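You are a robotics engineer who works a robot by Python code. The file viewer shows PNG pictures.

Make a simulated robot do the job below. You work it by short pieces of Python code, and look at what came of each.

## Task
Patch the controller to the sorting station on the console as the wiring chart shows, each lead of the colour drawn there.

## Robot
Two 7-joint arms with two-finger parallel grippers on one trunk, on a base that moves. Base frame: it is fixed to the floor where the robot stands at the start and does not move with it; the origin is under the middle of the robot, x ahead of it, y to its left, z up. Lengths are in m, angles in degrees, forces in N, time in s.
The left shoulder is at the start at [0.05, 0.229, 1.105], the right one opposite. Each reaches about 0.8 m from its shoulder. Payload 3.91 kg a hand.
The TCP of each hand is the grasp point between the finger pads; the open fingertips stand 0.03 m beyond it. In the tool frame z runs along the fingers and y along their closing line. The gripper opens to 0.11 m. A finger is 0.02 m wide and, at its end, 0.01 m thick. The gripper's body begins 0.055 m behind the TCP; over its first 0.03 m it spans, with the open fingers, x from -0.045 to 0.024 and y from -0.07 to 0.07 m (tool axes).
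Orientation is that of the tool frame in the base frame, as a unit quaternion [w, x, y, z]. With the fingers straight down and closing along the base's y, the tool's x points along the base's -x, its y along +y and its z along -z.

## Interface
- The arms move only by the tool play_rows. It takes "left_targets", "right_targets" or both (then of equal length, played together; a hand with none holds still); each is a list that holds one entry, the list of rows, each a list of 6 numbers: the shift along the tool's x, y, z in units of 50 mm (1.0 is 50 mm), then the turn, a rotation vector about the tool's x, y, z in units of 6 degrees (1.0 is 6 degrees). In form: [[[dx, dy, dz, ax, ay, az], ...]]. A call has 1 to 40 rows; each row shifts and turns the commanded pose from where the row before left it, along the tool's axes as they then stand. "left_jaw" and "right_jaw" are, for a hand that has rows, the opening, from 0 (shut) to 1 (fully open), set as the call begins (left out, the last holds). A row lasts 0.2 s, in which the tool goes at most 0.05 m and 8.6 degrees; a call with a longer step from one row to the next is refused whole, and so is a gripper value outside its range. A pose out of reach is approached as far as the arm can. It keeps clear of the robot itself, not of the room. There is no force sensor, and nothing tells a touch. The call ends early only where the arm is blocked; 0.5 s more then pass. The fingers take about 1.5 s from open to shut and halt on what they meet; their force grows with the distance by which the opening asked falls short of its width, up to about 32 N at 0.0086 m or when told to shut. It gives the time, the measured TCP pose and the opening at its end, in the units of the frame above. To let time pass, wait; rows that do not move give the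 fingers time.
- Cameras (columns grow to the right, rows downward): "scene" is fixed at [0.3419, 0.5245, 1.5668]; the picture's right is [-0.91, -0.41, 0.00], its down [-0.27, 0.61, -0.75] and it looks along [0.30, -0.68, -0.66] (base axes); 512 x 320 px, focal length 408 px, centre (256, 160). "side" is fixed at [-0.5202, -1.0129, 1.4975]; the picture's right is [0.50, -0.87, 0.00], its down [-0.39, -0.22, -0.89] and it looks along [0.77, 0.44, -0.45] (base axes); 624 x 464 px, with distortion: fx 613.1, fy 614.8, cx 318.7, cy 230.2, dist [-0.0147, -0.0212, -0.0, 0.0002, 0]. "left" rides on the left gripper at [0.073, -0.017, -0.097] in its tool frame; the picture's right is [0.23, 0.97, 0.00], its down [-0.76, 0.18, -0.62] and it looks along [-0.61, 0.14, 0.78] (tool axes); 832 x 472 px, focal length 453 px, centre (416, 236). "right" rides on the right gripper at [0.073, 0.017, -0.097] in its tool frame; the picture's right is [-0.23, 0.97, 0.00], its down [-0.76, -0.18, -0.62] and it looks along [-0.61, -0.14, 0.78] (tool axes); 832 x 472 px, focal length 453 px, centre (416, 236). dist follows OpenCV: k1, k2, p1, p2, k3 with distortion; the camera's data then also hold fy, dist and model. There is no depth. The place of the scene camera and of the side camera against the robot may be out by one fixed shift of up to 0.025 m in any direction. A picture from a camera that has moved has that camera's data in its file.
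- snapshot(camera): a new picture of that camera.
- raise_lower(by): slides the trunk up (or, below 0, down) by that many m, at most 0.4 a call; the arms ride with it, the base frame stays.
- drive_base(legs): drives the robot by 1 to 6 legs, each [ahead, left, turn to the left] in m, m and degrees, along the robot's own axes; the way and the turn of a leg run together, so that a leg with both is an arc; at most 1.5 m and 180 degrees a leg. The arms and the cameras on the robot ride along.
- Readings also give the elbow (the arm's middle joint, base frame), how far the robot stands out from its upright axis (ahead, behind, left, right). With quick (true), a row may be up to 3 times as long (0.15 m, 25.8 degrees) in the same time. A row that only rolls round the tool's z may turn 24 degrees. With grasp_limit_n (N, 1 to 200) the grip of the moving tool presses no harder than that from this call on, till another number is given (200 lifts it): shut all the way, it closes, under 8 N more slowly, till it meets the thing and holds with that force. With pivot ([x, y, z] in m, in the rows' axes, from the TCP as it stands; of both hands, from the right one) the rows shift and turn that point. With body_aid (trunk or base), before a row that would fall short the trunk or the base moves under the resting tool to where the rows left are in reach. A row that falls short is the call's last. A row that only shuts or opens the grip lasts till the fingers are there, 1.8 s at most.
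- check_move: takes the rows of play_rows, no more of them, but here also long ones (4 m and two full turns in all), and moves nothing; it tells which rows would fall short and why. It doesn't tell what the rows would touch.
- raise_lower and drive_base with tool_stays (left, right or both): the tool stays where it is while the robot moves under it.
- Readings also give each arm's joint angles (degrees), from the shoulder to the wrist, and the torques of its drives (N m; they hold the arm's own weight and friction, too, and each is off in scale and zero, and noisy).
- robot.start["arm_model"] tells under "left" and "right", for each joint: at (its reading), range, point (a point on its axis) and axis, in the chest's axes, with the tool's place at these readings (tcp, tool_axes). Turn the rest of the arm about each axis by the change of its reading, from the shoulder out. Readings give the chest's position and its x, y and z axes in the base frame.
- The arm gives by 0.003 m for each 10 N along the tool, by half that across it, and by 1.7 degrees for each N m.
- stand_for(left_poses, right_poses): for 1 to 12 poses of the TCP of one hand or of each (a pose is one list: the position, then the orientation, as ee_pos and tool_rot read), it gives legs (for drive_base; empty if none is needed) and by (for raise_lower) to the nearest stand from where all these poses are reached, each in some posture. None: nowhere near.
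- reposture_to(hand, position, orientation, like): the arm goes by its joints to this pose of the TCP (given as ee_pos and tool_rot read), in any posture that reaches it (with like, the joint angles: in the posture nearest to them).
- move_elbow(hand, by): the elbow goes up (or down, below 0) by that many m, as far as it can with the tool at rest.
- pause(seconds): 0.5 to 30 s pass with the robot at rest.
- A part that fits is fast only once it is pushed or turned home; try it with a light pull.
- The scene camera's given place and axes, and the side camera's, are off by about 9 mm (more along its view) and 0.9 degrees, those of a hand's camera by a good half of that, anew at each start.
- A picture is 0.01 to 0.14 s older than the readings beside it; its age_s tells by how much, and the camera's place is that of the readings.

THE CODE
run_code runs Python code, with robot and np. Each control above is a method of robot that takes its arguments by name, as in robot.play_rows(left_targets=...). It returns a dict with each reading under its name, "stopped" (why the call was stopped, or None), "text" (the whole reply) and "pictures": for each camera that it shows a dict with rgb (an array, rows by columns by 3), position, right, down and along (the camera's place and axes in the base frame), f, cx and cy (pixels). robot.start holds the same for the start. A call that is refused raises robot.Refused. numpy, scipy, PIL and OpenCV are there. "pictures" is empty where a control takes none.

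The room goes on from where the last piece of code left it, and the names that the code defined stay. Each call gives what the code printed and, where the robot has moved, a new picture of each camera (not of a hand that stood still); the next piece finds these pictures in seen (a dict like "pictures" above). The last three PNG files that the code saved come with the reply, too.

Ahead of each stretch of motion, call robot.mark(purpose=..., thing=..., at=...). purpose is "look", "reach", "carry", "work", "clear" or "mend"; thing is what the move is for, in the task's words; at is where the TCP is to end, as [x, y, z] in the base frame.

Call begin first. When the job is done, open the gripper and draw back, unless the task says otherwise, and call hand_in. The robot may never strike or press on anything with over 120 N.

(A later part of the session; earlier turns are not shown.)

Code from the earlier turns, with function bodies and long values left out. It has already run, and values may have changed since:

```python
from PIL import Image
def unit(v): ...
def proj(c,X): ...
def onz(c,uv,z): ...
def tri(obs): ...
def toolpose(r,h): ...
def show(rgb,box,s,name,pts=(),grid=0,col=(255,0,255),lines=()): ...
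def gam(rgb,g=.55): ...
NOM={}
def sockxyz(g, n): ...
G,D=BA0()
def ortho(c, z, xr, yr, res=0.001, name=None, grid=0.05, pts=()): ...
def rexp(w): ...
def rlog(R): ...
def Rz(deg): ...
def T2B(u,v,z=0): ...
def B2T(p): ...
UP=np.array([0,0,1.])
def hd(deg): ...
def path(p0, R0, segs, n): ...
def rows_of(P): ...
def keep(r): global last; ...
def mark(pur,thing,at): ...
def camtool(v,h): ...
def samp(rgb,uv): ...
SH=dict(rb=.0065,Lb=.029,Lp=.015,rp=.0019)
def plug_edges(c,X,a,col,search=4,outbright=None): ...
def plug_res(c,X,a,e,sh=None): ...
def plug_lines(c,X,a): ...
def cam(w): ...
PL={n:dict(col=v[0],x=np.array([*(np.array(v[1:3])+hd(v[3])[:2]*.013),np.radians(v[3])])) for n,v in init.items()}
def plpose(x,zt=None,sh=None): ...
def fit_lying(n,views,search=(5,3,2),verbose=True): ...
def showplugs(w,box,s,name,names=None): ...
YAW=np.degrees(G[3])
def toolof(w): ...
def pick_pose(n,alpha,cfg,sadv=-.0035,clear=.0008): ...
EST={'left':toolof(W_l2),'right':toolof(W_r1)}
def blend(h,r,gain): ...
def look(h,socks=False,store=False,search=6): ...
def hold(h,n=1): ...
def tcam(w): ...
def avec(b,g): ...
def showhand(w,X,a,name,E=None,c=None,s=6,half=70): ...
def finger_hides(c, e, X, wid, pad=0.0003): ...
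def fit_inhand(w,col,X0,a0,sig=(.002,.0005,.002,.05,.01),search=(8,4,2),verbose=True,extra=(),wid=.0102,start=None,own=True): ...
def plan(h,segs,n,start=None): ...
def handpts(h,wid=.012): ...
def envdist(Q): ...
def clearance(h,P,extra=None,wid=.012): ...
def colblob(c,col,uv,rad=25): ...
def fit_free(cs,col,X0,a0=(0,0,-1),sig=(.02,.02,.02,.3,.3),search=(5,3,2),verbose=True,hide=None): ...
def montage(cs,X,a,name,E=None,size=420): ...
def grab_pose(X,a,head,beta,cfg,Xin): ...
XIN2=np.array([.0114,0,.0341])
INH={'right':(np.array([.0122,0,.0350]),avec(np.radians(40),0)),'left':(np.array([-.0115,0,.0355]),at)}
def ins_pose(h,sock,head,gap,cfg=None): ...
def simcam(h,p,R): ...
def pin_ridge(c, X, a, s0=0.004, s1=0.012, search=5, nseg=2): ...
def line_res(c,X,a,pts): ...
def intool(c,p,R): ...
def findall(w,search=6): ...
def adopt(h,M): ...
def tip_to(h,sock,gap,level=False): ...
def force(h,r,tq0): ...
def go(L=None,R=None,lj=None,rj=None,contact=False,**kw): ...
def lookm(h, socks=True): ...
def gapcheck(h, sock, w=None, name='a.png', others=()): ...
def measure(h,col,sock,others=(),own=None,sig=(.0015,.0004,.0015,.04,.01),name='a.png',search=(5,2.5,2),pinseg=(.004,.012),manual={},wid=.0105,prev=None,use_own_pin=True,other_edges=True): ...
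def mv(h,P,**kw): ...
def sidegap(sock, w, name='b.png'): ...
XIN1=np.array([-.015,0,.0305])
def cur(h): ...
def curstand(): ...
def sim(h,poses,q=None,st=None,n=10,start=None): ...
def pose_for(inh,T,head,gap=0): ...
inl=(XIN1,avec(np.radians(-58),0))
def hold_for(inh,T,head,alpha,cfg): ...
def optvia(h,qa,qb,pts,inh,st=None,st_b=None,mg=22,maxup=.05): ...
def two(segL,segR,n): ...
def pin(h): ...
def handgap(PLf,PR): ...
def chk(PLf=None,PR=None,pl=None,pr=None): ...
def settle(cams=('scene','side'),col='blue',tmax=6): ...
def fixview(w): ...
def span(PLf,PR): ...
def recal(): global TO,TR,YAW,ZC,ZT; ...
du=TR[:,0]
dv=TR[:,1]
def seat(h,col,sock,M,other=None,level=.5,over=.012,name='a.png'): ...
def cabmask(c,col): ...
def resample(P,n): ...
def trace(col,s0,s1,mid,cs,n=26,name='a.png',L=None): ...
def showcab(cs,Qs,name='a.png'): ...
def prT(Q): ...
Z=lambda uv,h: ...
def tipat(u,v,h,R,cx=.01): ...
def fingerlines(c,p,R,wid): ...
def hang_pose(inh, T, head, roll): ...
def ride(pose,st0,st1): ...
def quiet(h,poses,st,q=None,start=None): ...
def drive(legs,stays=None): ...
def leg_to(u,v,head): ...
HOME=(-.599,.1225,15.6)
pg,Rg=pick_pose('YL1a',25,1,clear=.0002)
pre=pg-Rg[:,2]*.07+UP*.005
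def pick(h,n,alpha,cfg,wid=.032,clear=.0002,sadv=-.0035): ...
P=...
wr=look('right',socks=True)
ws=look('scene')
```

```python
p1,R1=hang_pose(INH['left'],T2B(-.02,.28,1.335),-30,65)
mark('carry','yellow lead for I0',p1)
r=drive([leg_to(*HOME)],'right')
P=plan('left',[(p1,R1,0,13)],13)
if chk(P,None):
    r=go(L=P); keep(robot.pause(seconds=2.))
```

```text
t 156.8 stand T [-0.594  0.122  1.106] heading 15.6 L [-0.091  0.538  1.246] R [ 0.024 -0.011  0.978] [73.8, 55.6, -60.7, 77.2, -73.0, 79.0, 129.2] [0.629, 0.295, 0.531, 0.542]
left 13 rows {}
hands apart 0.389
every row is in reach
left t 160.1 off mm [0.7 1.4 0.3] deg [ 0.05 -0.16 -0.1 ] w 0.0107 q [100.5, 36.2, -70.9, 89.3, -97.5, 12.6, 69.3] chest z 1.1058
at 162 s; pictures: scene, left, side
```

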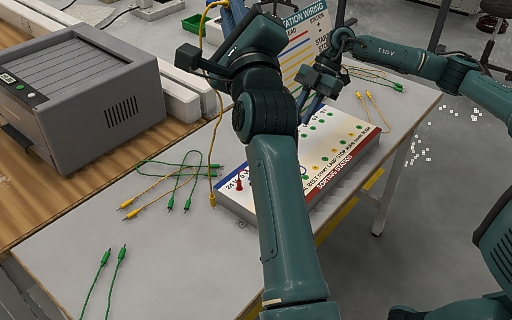

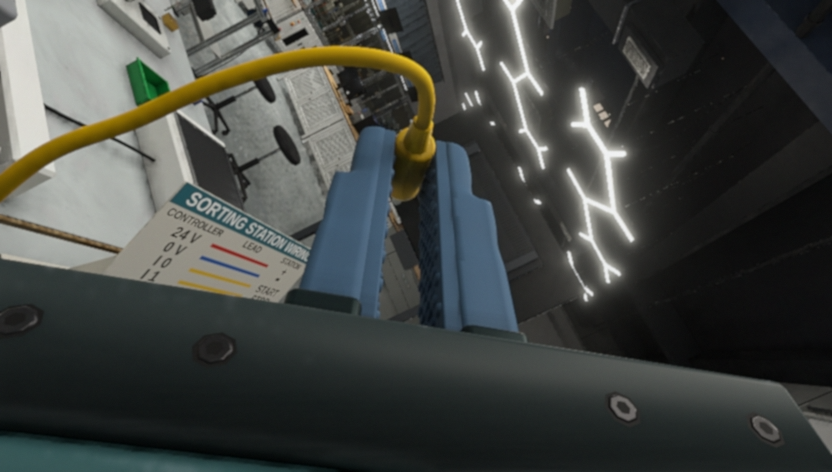

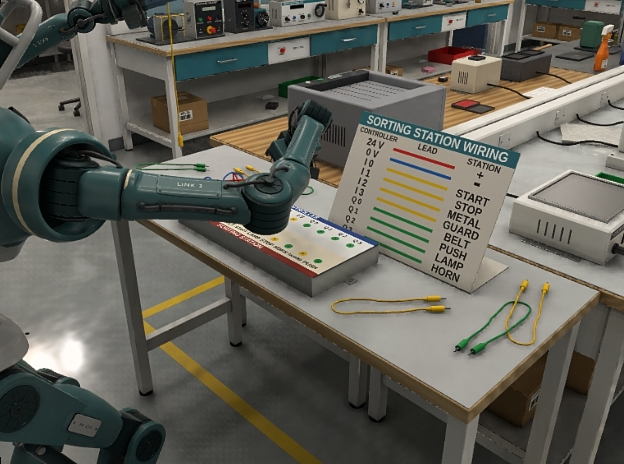

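```python
def locate(col,hints,extra=(),name='a.png',rad=9):
    ws={k:look(k,socks=k in NOM) for k in list(hints)+list(extra)}; cs={k:fixview(w) for k,w in ws.items()}
    ob=[(cs[k],colblob(cs[k],col,uv,rad if k not in NOM else 25)) for k,uv in hints.items()]
    Xc,e=tri(ob); print(B2T(Xc),np.round(e,1).tolist(),[o[1].round(1).tolist() for o in ob])
    X,a,E=fit_free(list(cs.values()),col,Xc-UP*.013,sig=(.02,.02,.02,.1,.1)); montage(list(cs.values()),X,a,name,size=300)
    return X,a
for i in range(2):
    XB,aB=locate('yellow',{'scene':(213,200),'side':(181,140)},['right'])
    if i==0: keep(robot.pause(seconds=.5))
```

```text
right sees ['I0', 'I1', 'METAL'] mean shift px [-1.1  0.7]
[0.0007 0.3629 0.9744] [[-0.7, -1.4], [-0.8, 0.9]] [[205.1, 200.5], [181.6, 136.0]]
plug [0.6389 0.067  0.9546] T [-0.0018  0.36    0.9546] dir(T) [ 0.042 -0.01  -0.999] sd [0.53 0.61 0.55] [2.2 2.4] [(22, 0.25), (18, 0.17), (0, 0)]
   right sees ['I0', 'I1', 'METAL'] mean shift px [-1.1  0.7]
[0.0006 0.3637 0.9737] [[-0.8, -1.7], [-0.9, 1.0]] [[205.0, 201.2], [181.5, 136.0]]
plug [0.6401 0.0682 0.9549] T [-0.0009  0.3614  0.9549] dir(T) [ 0.043 -0.001 -0.999] sd [0.5  0.58 0.54] [2.  2.3] [(22, 0.24), (18, 0.17), (0, 0)]
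at 164 s; pictures: scene, side, a.png
```

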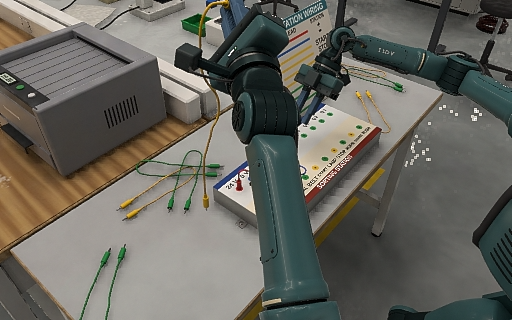

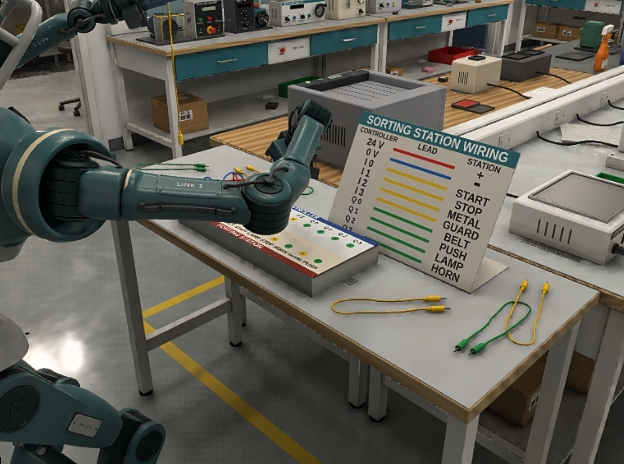

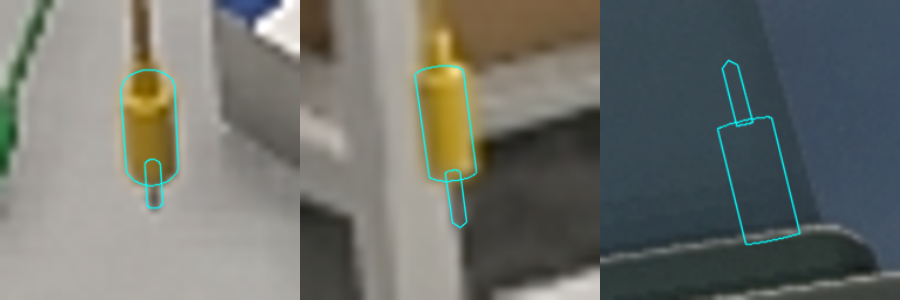

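```python
def grab(h,col,XB,aB,head,beta,cfg,wid=.04,via=None,n=14):
    Xin=XIN2 if cfg==2 else XIN1; pb,Rb=grab_pose(XB,unit(aB*.6-UP*.4),head,beta,cfg,Xin); f=hd(head+YAW)
    P=plan(h,(via or [])+[(pb-f*.05,Rb,0,n*.7),(pb,None,n*.42,n)],n+1); L,R_=(P,None) if h=='left' else (None,P)
    if not chk(L,R_): return False
    mark('reach','%s lead, second plug'%col,pb); r=go(L=L,R=R_,**{'lj' if h=='left' else 'rj':wid})
    for k in range(2):
        w=look(h); Xg,ag,E=fit_inhand(w,col,Xin,Rb.T@aB,sig=(.003,.005,.003,.04,.05),wid=wid,search=(14,7,3,2)); im0=showhand(w,Xg,ag,None,E[0],half=95,s=3)
        d=Xg-Xin; print('off mm',(d*1e3).round(1))
        if len(E[0])<50: Image.fromarray(im0).save('a.png'); print('plug not seen well'); return False
        if np.linalg.norm(d*[1,.5,1])<.0042: break
        if k==1: Image.fromarray(im0).save('a.png'); return False
        mv(h,plan(h,[(EST[h][0]+EST[h][1]@d*.85,None,0,2)],3))
    r=go(**{'L' if h=='left' else 'R':hold(h),'lj' if h=='left' else 'rj':0})
    w=look(h); X2,a2,E=fit_inhand(w,col,Xg*[1,0,1]+[0,-.0004 if h=='left' else .0003,0],unit(ag*[1,0,1]),sig=(.001,.0004,.001,.025,.01))
    Image.fromarray(np.hstack([im0,showhand(w,X2,a2,None,E[0],half=95,s=3)])).save('a.png'); INH[h]=(X2,a2)
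    return .009<r[h+'_width']<.0115
print(grab('right','yellow',XB,aB,72,39,2))
```

```text
right 18 rows {}
hands apart 0.094
every row is in reach
right t 167.9 off mm [-0.9 -1.4  0. ] deg [ 0.09 -0.    0.16] w 0.0398 q [74.7, 3.9, -54.3, 62.0, -116.5, 72.0, 170.1] chest z 1.1057
in hand X mm [ 9.22  0.44 35.41] beta,gam [37.3 -0.3] sd [0.22 0.07 0.36] [1.4 0.3] tip [18.01  0.36 46.94] [(95, 0.21)]
off mm [-2.2  0.4  1.3]
right t 168.9 off mm [-0.7 -1.   0.1] deg [ 0.06 -0.    0.11] w 0.0101 q [74.7, 3.9, -54.3, 62.0, -116.5, 72.0, 170.1] chest z 1.1057
in hand X mm [ 9.16  0.14 36.03] beta,gam [37.4 -0.3] sd [0.31 0.12 0.72] [1.2 0.5] tip [17.97  0.06 47.55] [(36, 0.19)]
True
at 169 s; pictures: scene, right, side, a.png
```

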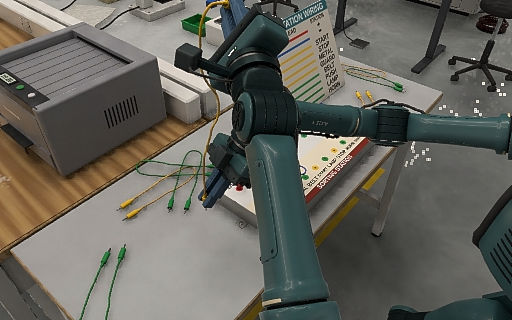

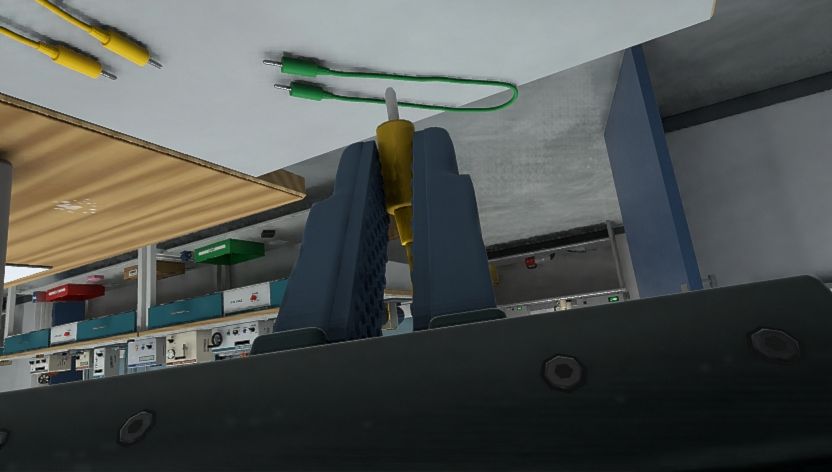

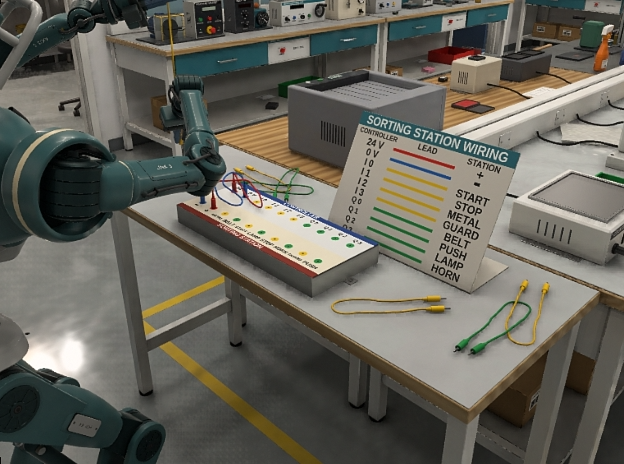

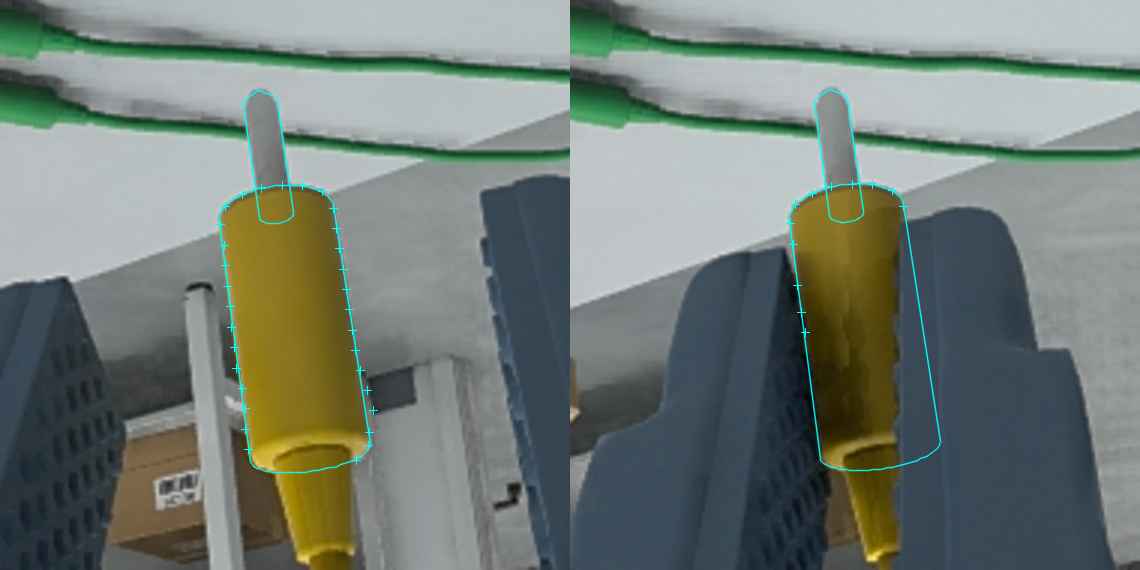

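```python
pk,Rk=ins_pose('right','I0',84,SH['Lp']+.004); pa,Ra=ins_pose('left',T2B(-.085,.235,.965),-32,0)
p0,R0=EST['left']; pr0=EST['right'][0]
PLf,PR=two([(pa+dv*.11,None,0,15),(None,Ra,2,18),(pa,None,10,21)],[(np.r_[(pk+du*.025)[:2],pr0[2]+.005],Rk,0,13),(pk+du*.025+UP*.008,None,9,17),(pk+UP*.008,None,15,20),(pk,None,18,22)],23)
print(span(PLf,PR))
if chk(PLf,PR,pin('left'),pin('right')) and handgap(PLf,PR)>.04:
    mark('carry','yellow lead to I0',pk); r=go(L=PLf,R=PR)
    M=measure('right','yellow','I0',['left'])
```

```text
[0.35 0.34 0.3  0.26 0.25 0.26 0.28 0.27 0.25 0.22 0.2  0.2 ]
left 23 rows {}
right 23 rows {('pin', 'console'): (4.0, 22)}
hands apart 0.094
every row is in reach
left t 173.9 off mm [-0.4 -1.   1. ] deg [-0.04 -0.08  0.38] w 0.0107 q [82.6, 38.5, -87.8, 115.8, -141.3, 39.0, 52.8] chest z 1.1091
right t 173.9 off mm [-1.7  0.2  0.4] deg [ 0.05 -0.21 -0.26] w 0.0097 q [60.5, 32.8, -43.7, 67.7, -97.2, 79.1, 132.8] chest z 1.1091
   right sees ['I0'] mean shift px [ 0.7 -1.7]
   left sees ['I1', 'I2', 'I3', 'Q0', 'Q1', 'Q2', 'Q3', 'METAL', 'BELT', 'START', 'LAMP', 'STOP', 'HORN', 'GUARD', 'PUSH'] mean shift px [0.5 1.4]
right I0 tip-socket (u,v,z) mm [-0.14 -0.02  4.69] sd [0.11 0.27 0.2 ] tilt(T) deg [0.1 0.1]
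   in hand [ 8.99  0.09 36.41] [37.4 -0.3] tool off [ 0.1 -0.4  0.7] edges [36, 9] pins [[(157, 0.94, -0.05), (131, 0.96, -0.03)], [(87, 1.24, -0.98), (86, 1.28, 0.05)]]
at 174 s; pictures: scene, right, left, side, a.png
```

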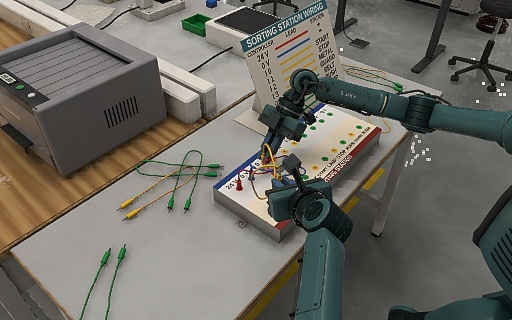

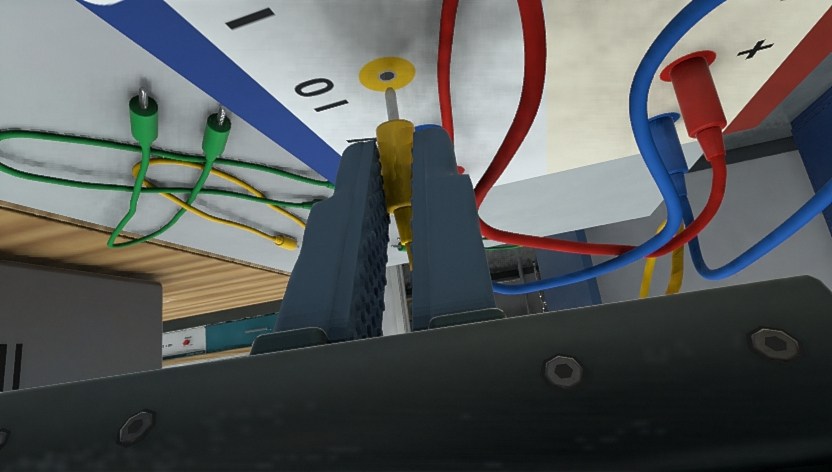

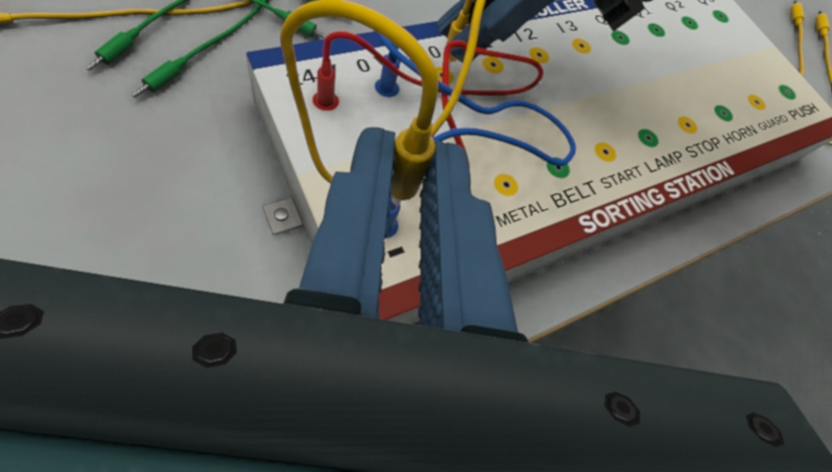

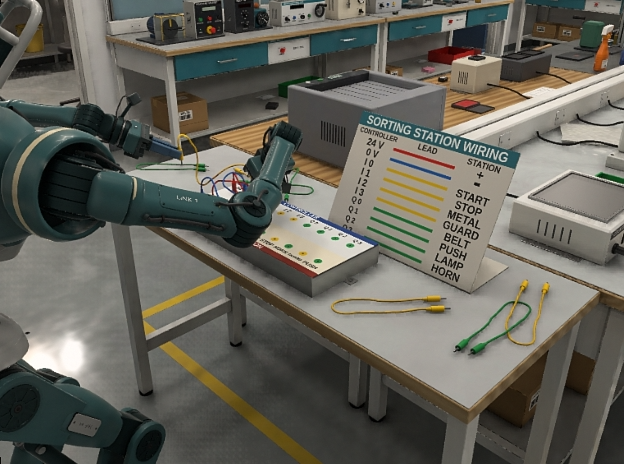

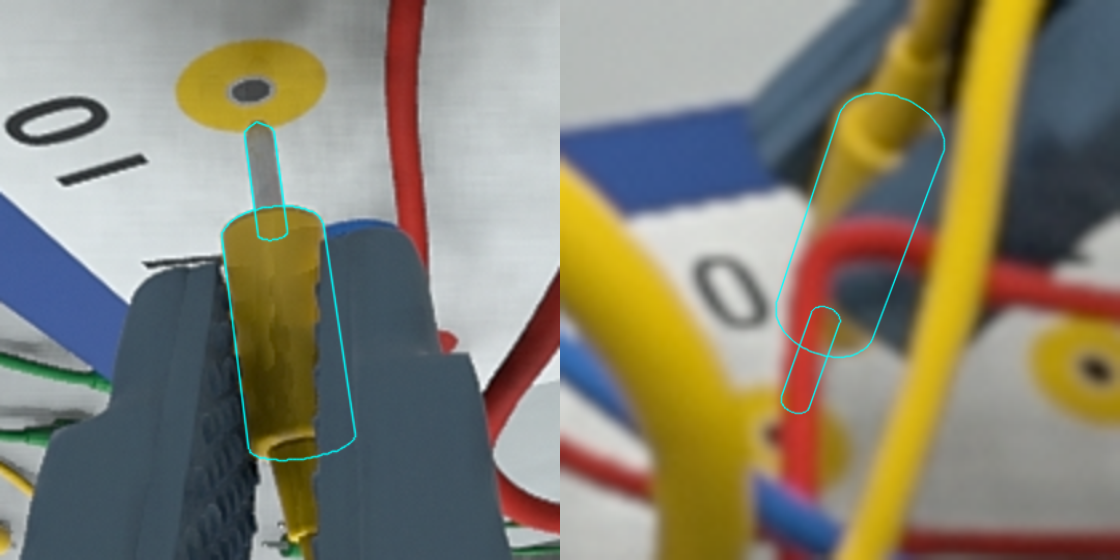

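```python
_pr=pin_ridge
def pin_ridge(c,X,a,s0=.004,s1=.012,search=5,nseg=2):
    out=[]
    for q in _pr(c,X,a,s0,s1,search,nseg):
        col=samp(c['rgb'],q[0][None])[0]
        if (col.max()-col.min())/max(col.max(),30)<.42: out.append(q)
    return out
M1=measure('right','yellow','I0',[M['ws'][1]],own=M['ws'][0],name=None)
M0=measure('right','yellow','I0',[],own=M['ws'][0],name=None)
c=M1['cs'][1]; E=plug_edges(c,M1['X'],M1['a'],'yellow',2)
uv=proj(c,M1['X']-M1['a']*.012); b=(uv[0]-35,uv[1]-35,uv[0]+35,uv[1]+35); p,R=M1['tp']
Image.fromarray(np.hstack([show(gam(c['rgb'],.8),b,9,None),show(gam(c['rgb'],.8),b,9,None,pts=E,lines=plug_lines(c,M1['X'],M1['a'])+fingerlines(c,p,R,.0105),col=(0,255,255))])).save('a.png')
```

```text
right I0 tip-socket (u,v,z) mm [-0.2  -0.28  4.79] sd [0.23 0.85 0.26] tilt(T) deg [-0.1 -0.2]
   in hand [ 9.03  0.1  36.38] [37.7 -0.2] tool off [ 0.1 -0.5  0.8] edges [36, 10] pins [[(156, 0.94, -0.05), (131, 0.96, -0.03)], []]
right I0 tip-socket (u,v,z) mm [0.12 0.96 4.05] sd [0.34 1.29 0.8 ] tilt(T) deg [0.1 0.2]
   in hand [ 8.79  0.02 36.91] [37.3 -0.3] tool off [0.4 0.1 0.4] edges [35] pins [[(156, 0.95, -0.06), (131, 0.97, -0.04)]]
at 174 s; pictures: a.png
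```

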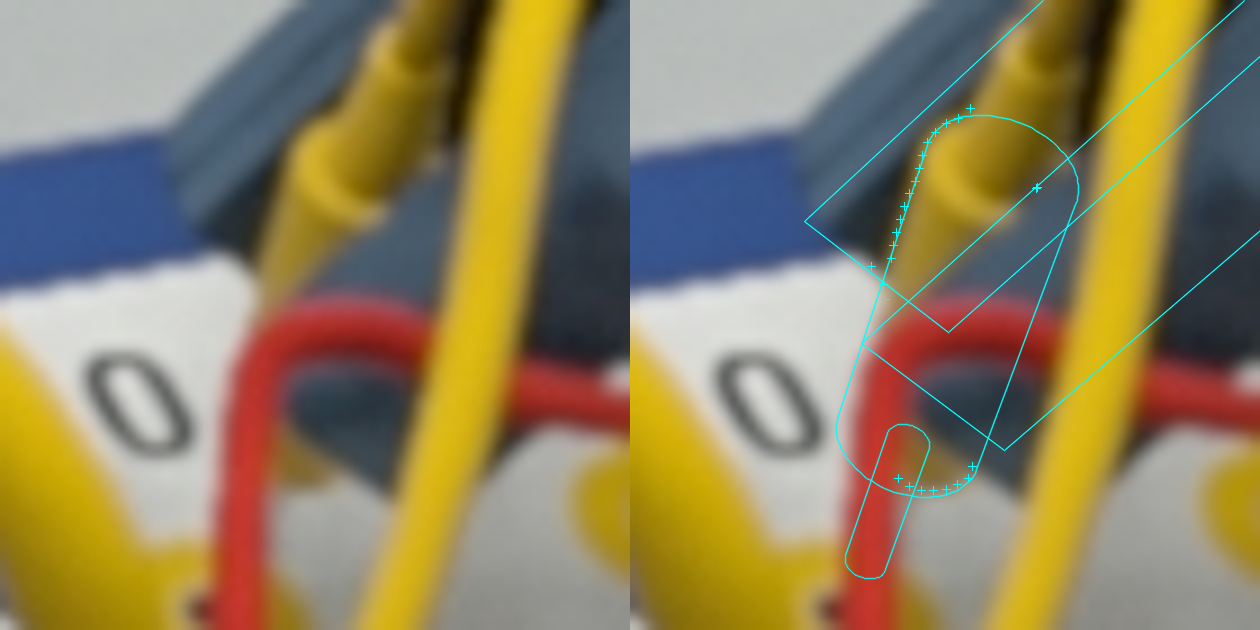

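```python
print(seat('right','yellow','I0',M1))
```

```text
right t 175.2 off mm [0.7 1.1 1. ] deg [ 0.14 -0.19 -0.26] w 0.0097 q [59.6, 32.5, -43.7, 67.2, -97.3, 78.0, 132.0] chest z 1.1091
 in the mouth: lag mm 1.5 force [-2.6 -1.  -2.4]
right t 176.5 off mm [ 0.2  0.9 11.9] deg [ 0.63 -0.91 -0.22] w 0.0103 q [58.2, 32.5, -43.6, 66.6, -97.1, 76.3, 130.4] chest z 1.109
 pressed: left to go mm 0.4 force [ -3.4  -0.9 -18.6]
   right sees ['I1'] mean shift px [ 0.9 -0. ]
right I0 gap mm 0.39 lateral [0.16 0.07] by ['I1'] cost 1.2
right t 177.3 off mm [ 0.4  1.4 -1.8] deg [ 0.05 -0.25 -0.29] w 0.0102 q [58.7, 32.6, -44.0, 67.0, -97.4, 76.9, 131.3] chest z 1.109
 pulled: rise mm 0.3 force [-5.9 -2.1  2. ]
   right sees ['I1'] mean shift px [-0.5  1.4]
right I0 gap mm 0.29 lateral [0.08 0.19] by ['I1'] cost 1.8
True
at 177 s; pictures: scene, right, side, a.png
```

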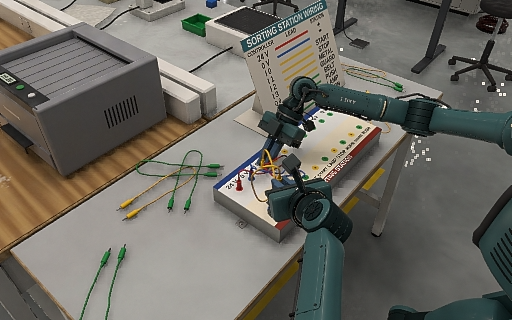

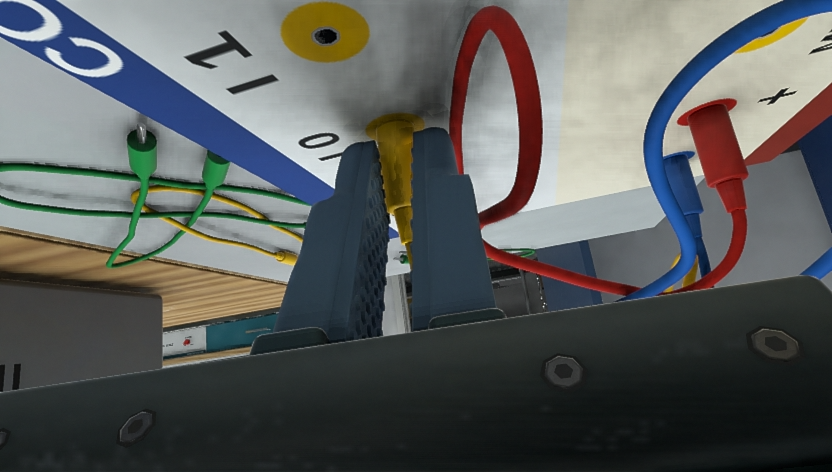

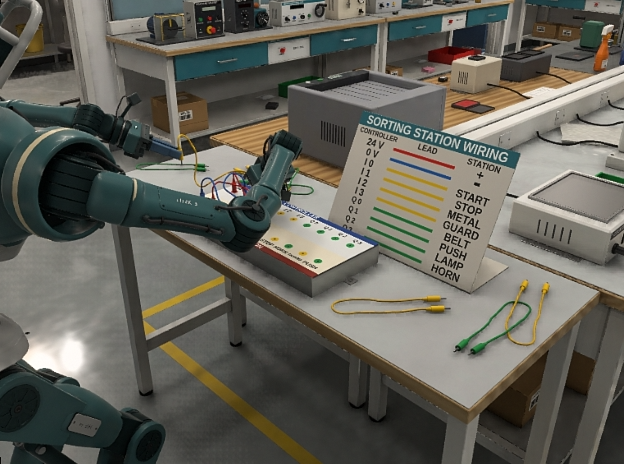

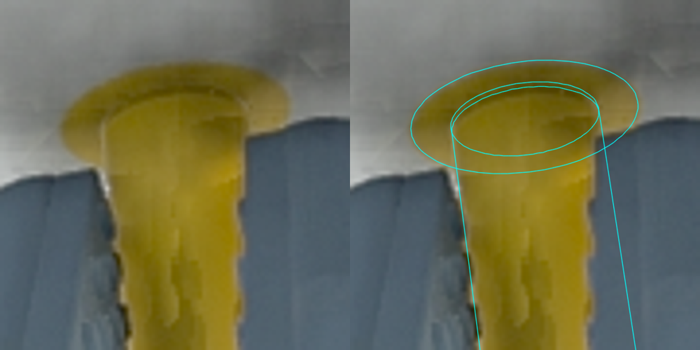

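```python
pr,Rr=EST['right']; fr=unit(Rr[:,2]*[1,1,0]); pv,Rv=ins_pose('right',T2B(.0,-.135,.935),85,0)
pf,Rf=ins_pose('left','START',-32,SH['Lp']+.004); pm,_=ins_pose('left',T2B(-.045,.025,1.01),-32,0); p0,R0=EST['left']
PLf,PR=two([(p0+UP*.055+du*.03,None,0,9),(pm,Rf,6,18),(pf+UP*.01,None,14,23),(pf,None,20,25)],[(pr-UP*.002,None,0,2),(pr-Rr[:,2]*.045-fr*.02,None,2,8),(pv,Rv,5,16)],26)
if chk(PLf,PR,pin('left')) and handgap(PLf,PR)>.04:
    mark('carry','yellow lead to START',pf); r=go(L=PLf,R=PR,rj=.024)
    M=measure('left','yellow','START',['right'])
```

```text
left 26 rows {('pin', 'console'): (4.0, 25)}
right 26 rows {('finger', 'console'): (4.4, 2)}
hands apart 0.126
every row is in reach
left t 182.6 off mm [ 2.  -1.6  2. ] deg [ 0.01 -0.07 -0.15] w 0.0107 q [79.9, -2.1, -102.1, 86.9, -164.1, 42.9, 80.1] chest z 1.1059
right t 182.6 off mm [-0.1  0.7  1.1] deg [-0.36 -0.01  0.04] w 0.0238 q [51.8, 64.5, -30.1, 75.6, -77.2, 93.7, 116.8] chest z 1.1059
   left sees ['I2', 'BELT', 'LAMP', 'STOP', 'HORN', 'GUARD', 'PUSH'] mean shift px [-2.   1.7]
   right sees ['I1', 'I2', 'I3', 'Q0', 'START', 'LAMP'] mean shift px [ 0.  -0.4]
left START tip-socket (u,v,z) mm [ 1.86 -1.03  6.53] sd [0.17 0.31 0.17] tilt(T) deg [ 2.4 -1.4]
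   in hand [-12.13  -0.68  35.69] [-61.   -0.7] tool off [-0.1 -0.5  1.4] edges [27, 48] pins [[], [(71, 1.03, -0.28), (65, 1.06, -0.06)]]
at 183 s; pictures: scene, right, left, side, a.png
```

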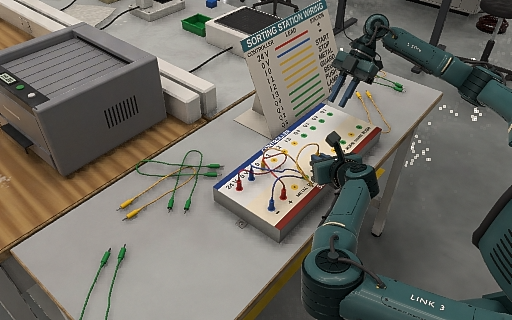

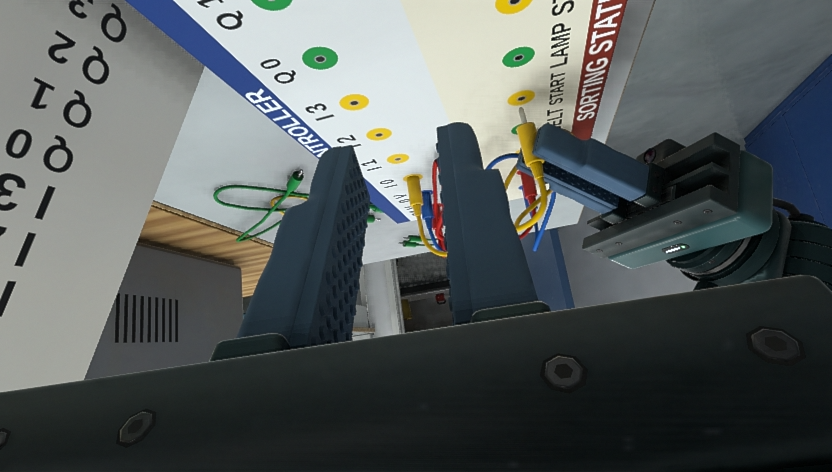

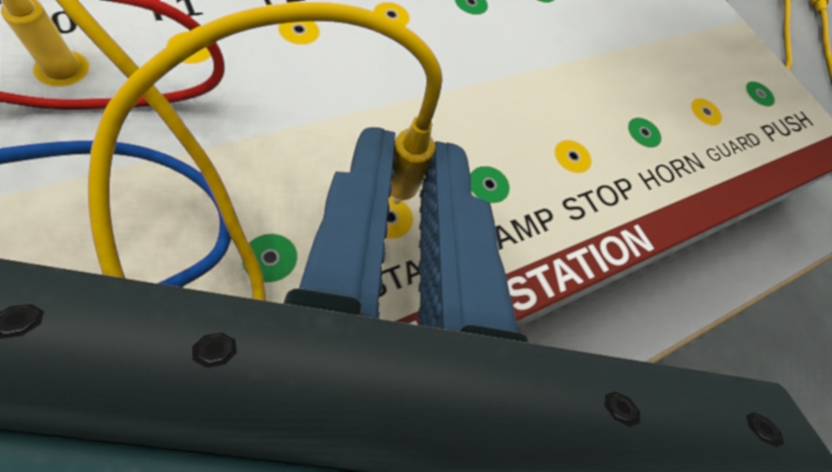

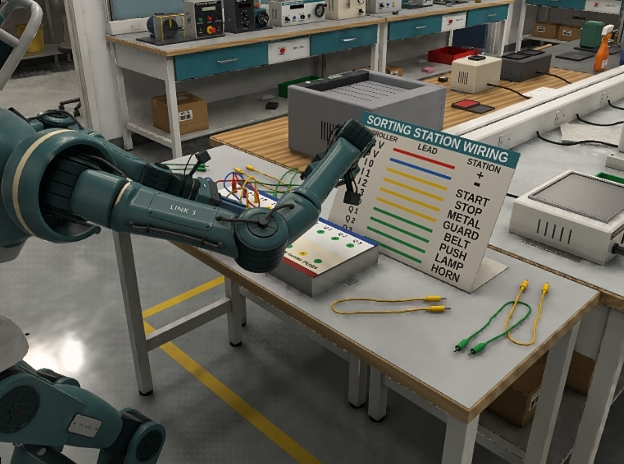

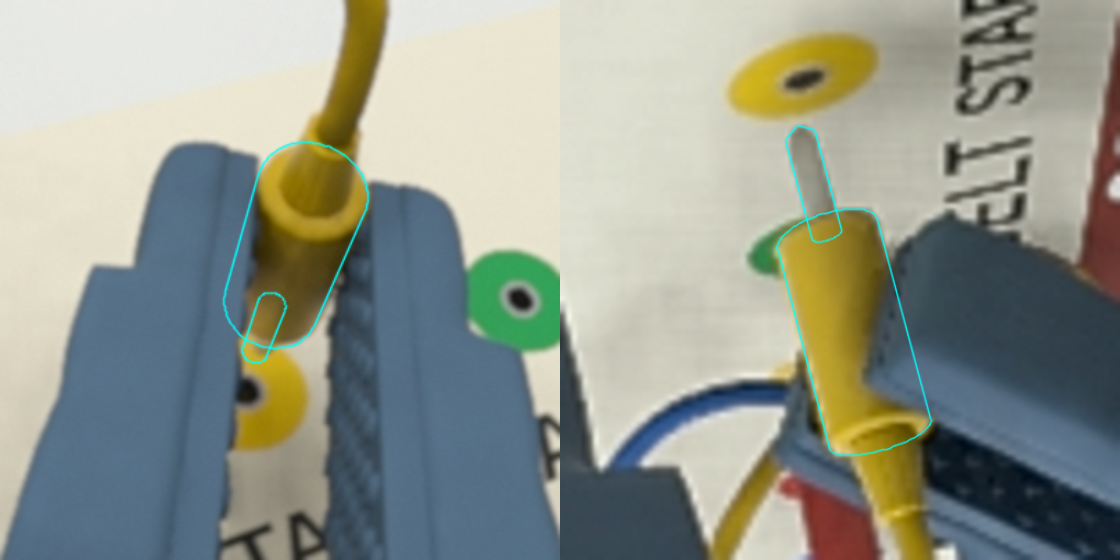

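```python
p,R=EST['left']; t=robot.check_move(left_targets=[rows_of(plan('left',[(p-UP*.033,None,0,4)],4))])['text']; print(t)
if t=='every row is in reach': print(seat('left','yellow','START',M,'right',level=.7))
```

```text
left hand would fall short: row 2, 3 (row 2: joint 5 at its end (1 is at the shoulder); short by 0.009 m and 0.0 degrees; another posture of the arm reaches the last pose; with body_aid the robot looks for a place from which the rows are in reach)
at 183 s; pictures: scene, side
```

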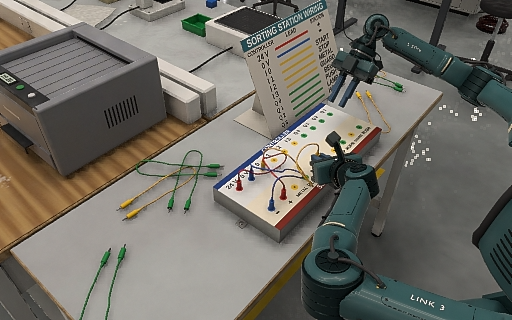

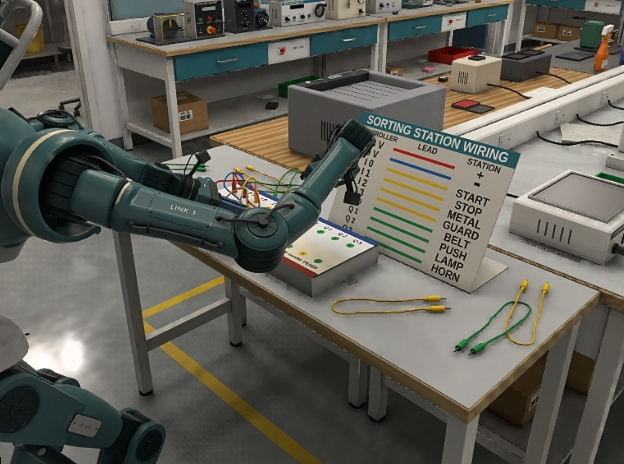

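```python
adopt('left',M); print(last['left_elbow'],last['right_elbow'],B2T(last['left_elbow']),B2T(last['right_elbow']))
for head in(-38,-42,-46):
    p1,R1=ins_pose('left','START',head,SH['Lp']+.003); A=path(*EST['left'],[(p1,R1,0,3),(p1-UP*.03,None,3,7)],7)
    print(head,robot.check_move(left_targets=[rows_of(A)])['text'][:90],[quiet('left',[(p1-UP*.018,R1)],(curstand()[0]+UP*dz,curstand()[1]),start=EST['left'])[0] for dz in(0,-.07)])
```

```text
[0.3568, 0.1936, 1.0473] [0.1739, -0.5087, 1.0339] [-0.3076  0.4057  1.0473] [-0.2943 -0.3199  1.0339]
-38 every row is in reach [([68, 0, -90, 84, -156, 39, 54], 0.0, 0), ([81, 1, -93, 89, -146, 42, 59], 0.0, 11)]
-42 every row is in reach [([68, 1, -89, 83, -150, 35, 46], 0.0, 0), ([81, 2, -92, 88, -142, 38, 51], 0.0, 11)]
-46 every row is in reach [([69, 2, -90, 82, -143, 31, 39], 0.0, 0), ([82, 3, -92, 86, -135, 33, 44], 0.0, 11)]
at 183 s; pictures: scene, side
```

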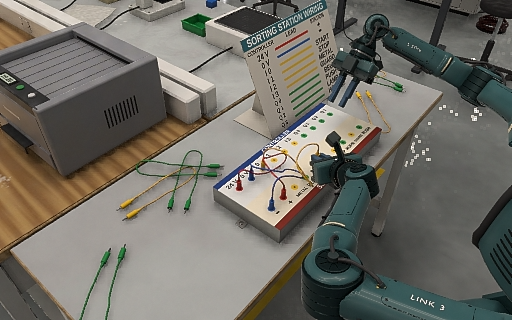

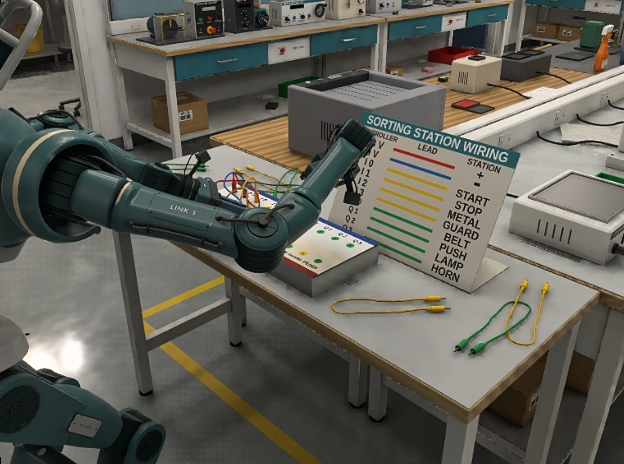

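```python
def seat_if(h,col,sock,M,other=None,lim=.0035,sdlim=.0009,**kw):
    d=M['tip']-sockxyz(G,sock); p,R=EST[h]
    t=robot.check_move(**{h+'_targets':[rows_of(plan(h,[(p-UP*(d[2]+.027),None,0,4)],4))]})['text']
    if t!='every row is in reach': print(t); return False
    if np.linalg.norm(d[:2])>lim or M['sd'][:2].max()>sdlim or not .002<d[2]<.009: print('look first'); return False
    return seat(h,col,sock,M,other,name='b.png',**kw)
p1,R1=ins_pose('left','START',-40,SH['Lp']+.0035)
mark('carry','yellow lead to START',p1); r=go(L=plan('left',[(p1,R1,0,3)],4))
M=measure('left','yellow','START',['right'],sig=(.0008,.0004,.0008,.02,.01))
print(seat_if('left','yellow','START',M,'right'))
```

```text
left t 183.6 off mm [0.2 1.4 0.7] deg [-0.17  0.06  0.09] w 0.0107 q [84.1, -0.6, -105.1, 85.3, -154.6, 31.9, 72.9] chest z 1.1059
   left sees ['BELT', 'LAMP', 'STOP', 'HORN', 'GUARD', 'PUSH'] mean shift px [-0.7 -0.9]
   right sees ['I1', 'I2', 'I3', 'Q0', 'START', 'LAMP'] mean shift px [-0.  -0.5]
left START tip-socket (u,v,z) mm [-0.66  0.43  3.28] sd [0.17 0.34 0.16] tilt(T) deg [-0.1  0.2]
   in hand [-12.29  -0.79  35.47] [-61.1  -1. ] tool off [-0.4  0.3 -0.2] edges [21, 48] pins [[], [(107, 1.01, -0.33), (100, 1.08, -0.08)]]
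left t 184.9 off mm [1.4 3.5 1.5] deg [-0.06 -0.01 -0.02] w 0.0107 q [82.8, -0.6, -105.0, 84.6, -155.7, 31.6, 72.8] chest z 1.1059
 in the mouth: lag mm 0.6 force [ 1.2 -3.5 -2.6]
left t 186.1 off mm [ 0.6  2.7 10.9] deg [-0.91 -1.07 -0.03] w 0.0107 q [79.4, -0.4, -104.0, 83.7, -160.0, 31.2, 72.8] chest z 1.1057
 pressed: left to go mm -2.0 force [  2.4  -8.1 -18.5]
   left sees ['BELT', 'LAMP', 'STOP', 'HORN', 'GUARD', 'PUSH'] mean shift px [-2.7  1. ]
left START gap mm -0.4 lateral [0.27 0.62] by ['BELT', 'LAMP', 'STOP', 'HORN', 'GUARD', 'PUSH'] cost 4.3
left t 187.2 off mm [ 1.2  1.2 -1.6] deg [ 0.33 -0.03  0.06] w 0.0107 q [81.5, -1.1, -105.8, 83.5, -157.2, 31.3, 73.5] chest z 1.1083
 pulled: rise mm 1.5 force [-1.4 -0.4  5.6]
   left sees ['BELT', 'LAMP', 'STOP', 'HORN', 'GUARD', 'PUSH'] mean shift px [-1.9  1.3]
left START gap mm -0.26 lateral [0.42 0.43] by ['BELT', 'LAMP', 'STOP', 'HORN', 'GUARD', 'PUSH'] cost 3.1
   right sees ['I1', 'I2', 'I3', 'Q0', 'LAMP'] mean shift px [ 0.7 -0.8]
True
at 187 s; pictures: scene, left, side, a.png, b.png
```

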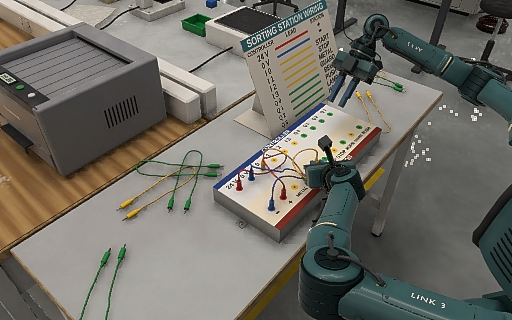

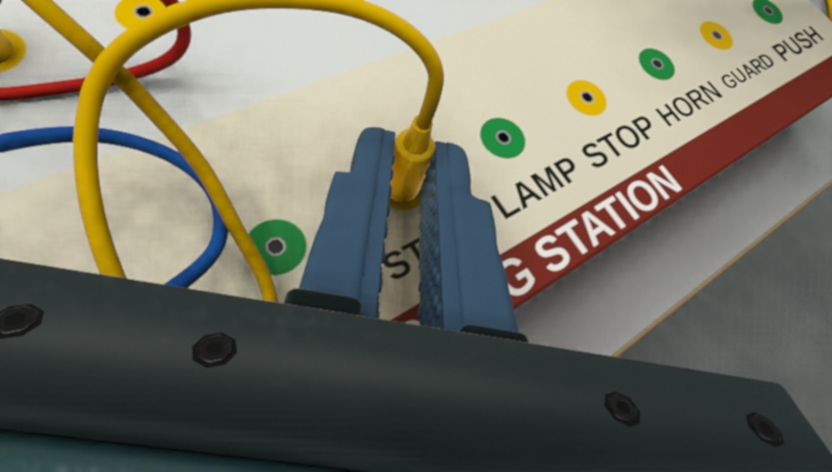

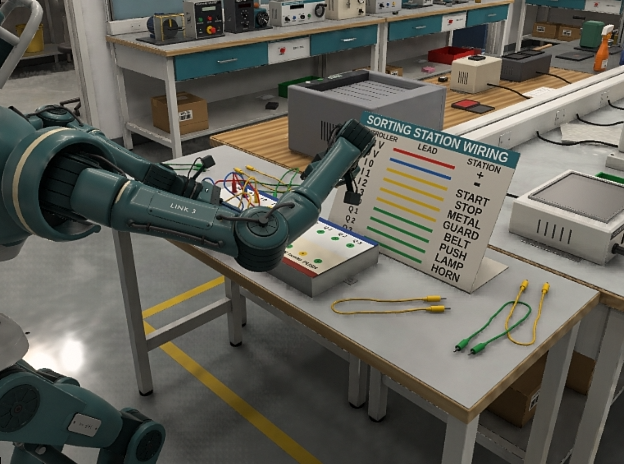

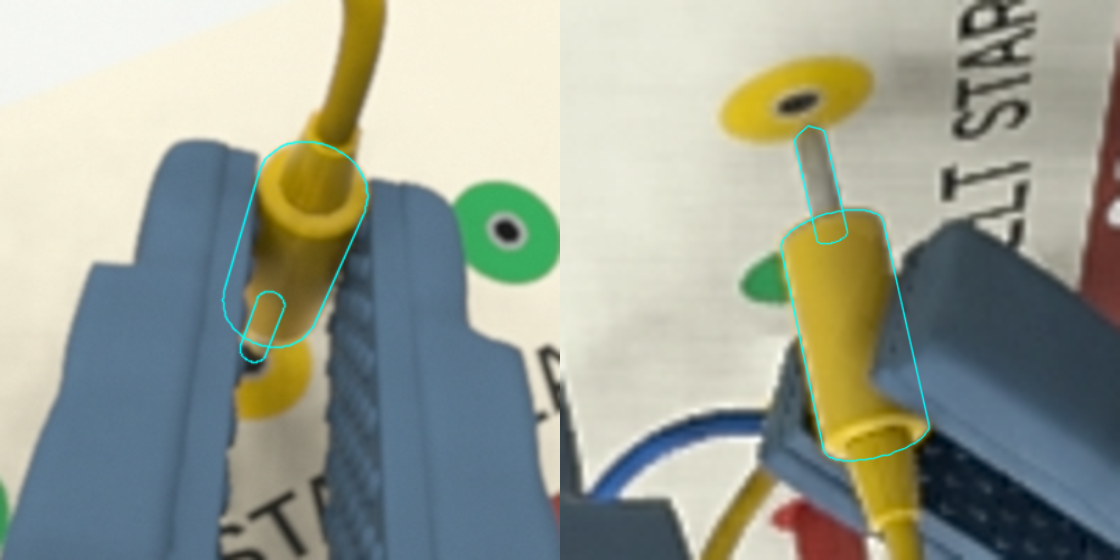

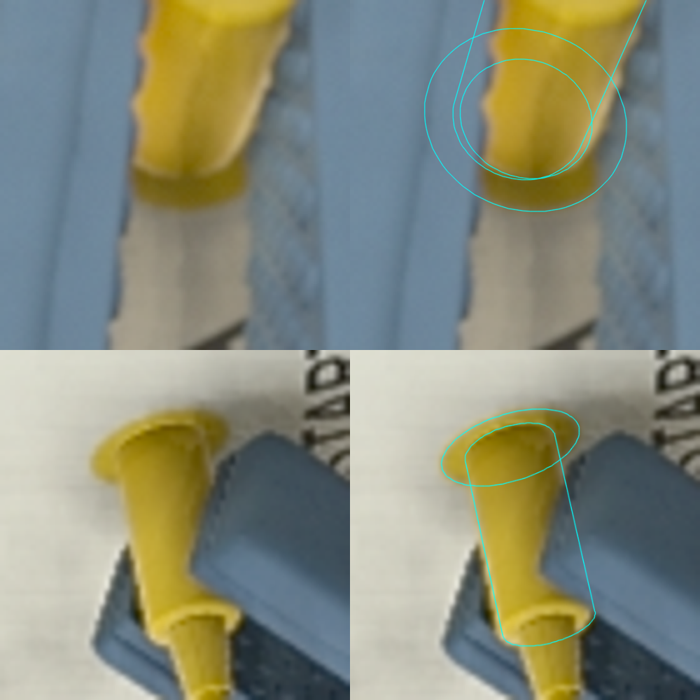

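```python
ws=look('scene'); wi=look('side')
ortho(cam(wi),.806,(.28,.62),(-.82,-.48),.0006,'a.png')
for n,uv,uv2 in(('YR1b',(431.5,297.5),(400,302)),('YR1a',(436.5,309.5),(405,312))):
    c=cam(wi); A=onz(c,uv,.806); B=onz(c,uv2,.806); a=unit(A-B); PL[n]['x']=np.r_[(A+a*.013)[:2],np.arctan2(a[1],a[0])]; fit_lying(n,[wi,ws],search=(4,3,2)); print(B2T(plpose(PL[n]['x'])[0]),np.degrees(PL[n]['x'][2])-YAW)
pg,Rg=pick_pose('YR1a',50,2,clear=.0001); X,a=plpose(PL['YR1a']['x']); inh=(Rg.T@(X-pg),Rg.T@a)
A,_=sim('right',[(pg,Rg),pose_for(inh,T2B(-.02,-.36,1.0),75),pose_for(inh,T2B(-.08,-.25,1.2),55),pose_for(inh,T2B(-.075,-.115,1.265),62),pose_for(inh,T2B(.02,.08,1.14),75),pose_for(inh,'I1',84)])
print(robot.check_move(right_targets=[rows_of(A)])['text'])
A,_=sim('left',[pose_for(inl,T2B(-.15,0,.94),-42),pose_for(inl,T2B(-.06,-.085,.93),-45),pose_for(inl,'STOP',-42,-.012),pose_for(inl,T2B(-.1,.15,.96),-32)])
print(robot.check_move(left_targets=[rows_of(A)])['text'])
```

```text
YR1b [ 0.4975 -0.7173] -58.1 moved [-5.9 -7. ] [(24, 0.19), (12, 0.2)]
[ 0.0736 -0.4334  0.8062] -42.46130581827616
YR1a [ 0.4672 -0.736 ] -58.4 moved [ 0.9 -1. ] [(24, 0.31), (13, 0.11)]
[ 0.0495 -0.4596  0.8062] -42.731543841814684
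   right 0 [43, 82, -66, 77, -147, 47, 86] err 0.0 margin 17
   right 1 [85, 73, -54, 32, -77, 111, 89] err 0.0 margin 4
   right 2 [112, 81, -58, 76, -71, 111, 150] err 0.0 margin 4
   right 3 [133, 66, -80, 77, -62, 104, 161] err 0.0 margin 4
   right 4 [116, 47, -92, 73, -57, 76, 150] err 0.0 margin 11
   right 5 [84, 48, -95, 69, -56, 56, 119] err 0.0 margin 22
every row is in reach
   left 0 [81, 0, -90, 105, -147, 56, 61] err 0.0 margin 8
   left 1 [84, -18, -93, 69, -133, 38, 46] err 0.0 margin 5
   left 2 [73, -18, -97, 63, -147, 33, 52] err 0.0 margin 5
   left 3 [84, 22, -87, 112, -141, 53, 57] err 0.0 margin 5
every row is in reach
at 187 s; pictures: scene, side, a.png
```

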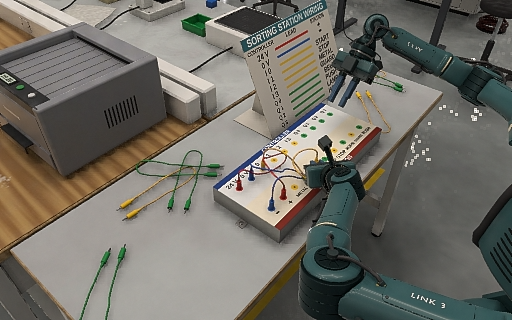

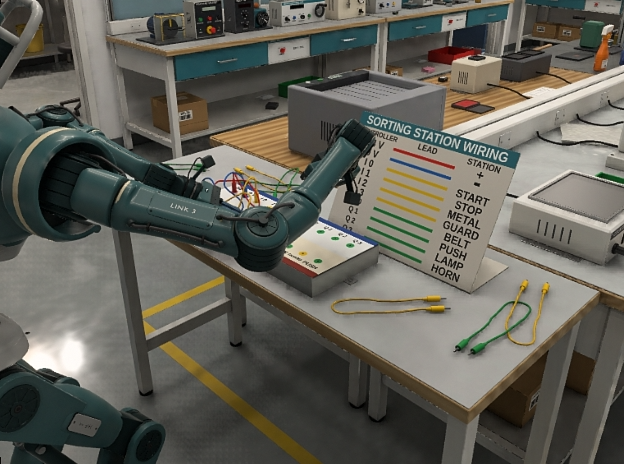

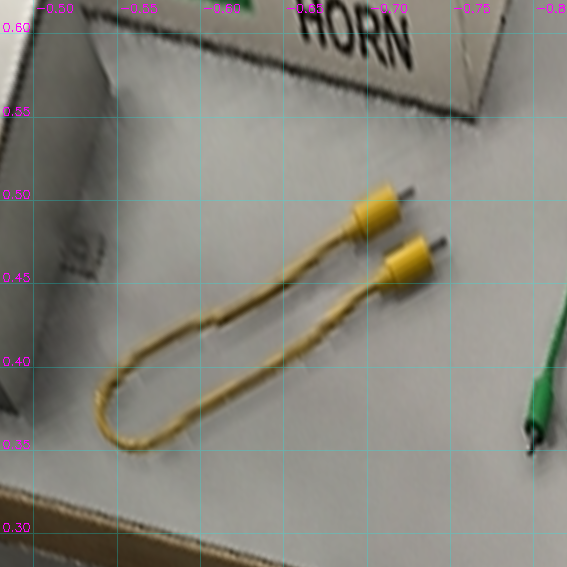

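```python
import inspect
ws={k:look(k) for k in ['scene','side','right','left']}
show(gam(ws['scene']['c']['rgb'],.8),(0,0,512,320),3,'a.png')
show(gam(ws['side']['c']['rgb'],.8),(150,100,624,400),3,'b.png')
Image.fromarray(np.vstack([gam(ws['right']['c']['rgb'],.8),gam(ws['left']['c']['rgb'],.8)])).save('c.png')
print({k:last[k] for k in last if k not in('pictures','text')})
```

```text
{'stopped': None, 'clock': 187.2, 'left_ee_pos': [0.4885, -0.2228, 0.8784], 'left_tool_rot': [0.241, 0.765, -0.399, 0.445], 'left_width': 0.0107, 'left_joint angles': [81.5, -1.1, -105.8, 83.5, -157.2, 31.3, 73.5], 'left_joint torques': [17.32, -2.36, 6.3, 1.19, -1.26, -0.8, -0.1], 'left_elbow': [0.3575, 0.2, 1.0577], 'right_ee_pos': [0.5025, -0.4243, 0.9712], 'right_tool_rot': [0.264, -0.537, 0.78, 0.183], 'right_width': 0.0238, 'right_joint angles': [51.5, 64.5, -30.1, 75.7, -77.1, 93.4, 116.6], 'right_joint torques': [10.25, 6.99, 5.57, 2.18, 0.52, -0.36, -0.03], 'right_elbow': [0.1741, -0.5075, 1.0354], "left joints allow a turn about the tool's z of": [270.0, -180.0], 'trunk travel left (down, up)': [-0.327, 0.176], 'robot x, y, heading': [0.0036, -0.0001, -0.1], 'stands out': [0.547, 0.295, 0.295, 0.579], 'chest position': [0.0036, -0.004, 1.1083], 'chest axes': [[1.0, -0.002, -0.0006], [0.002, 1.0, 0.0002], [0.0006, -0.0002, 1.0]]}
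at 187 s; pictures: a.png, b.png, c.png
```

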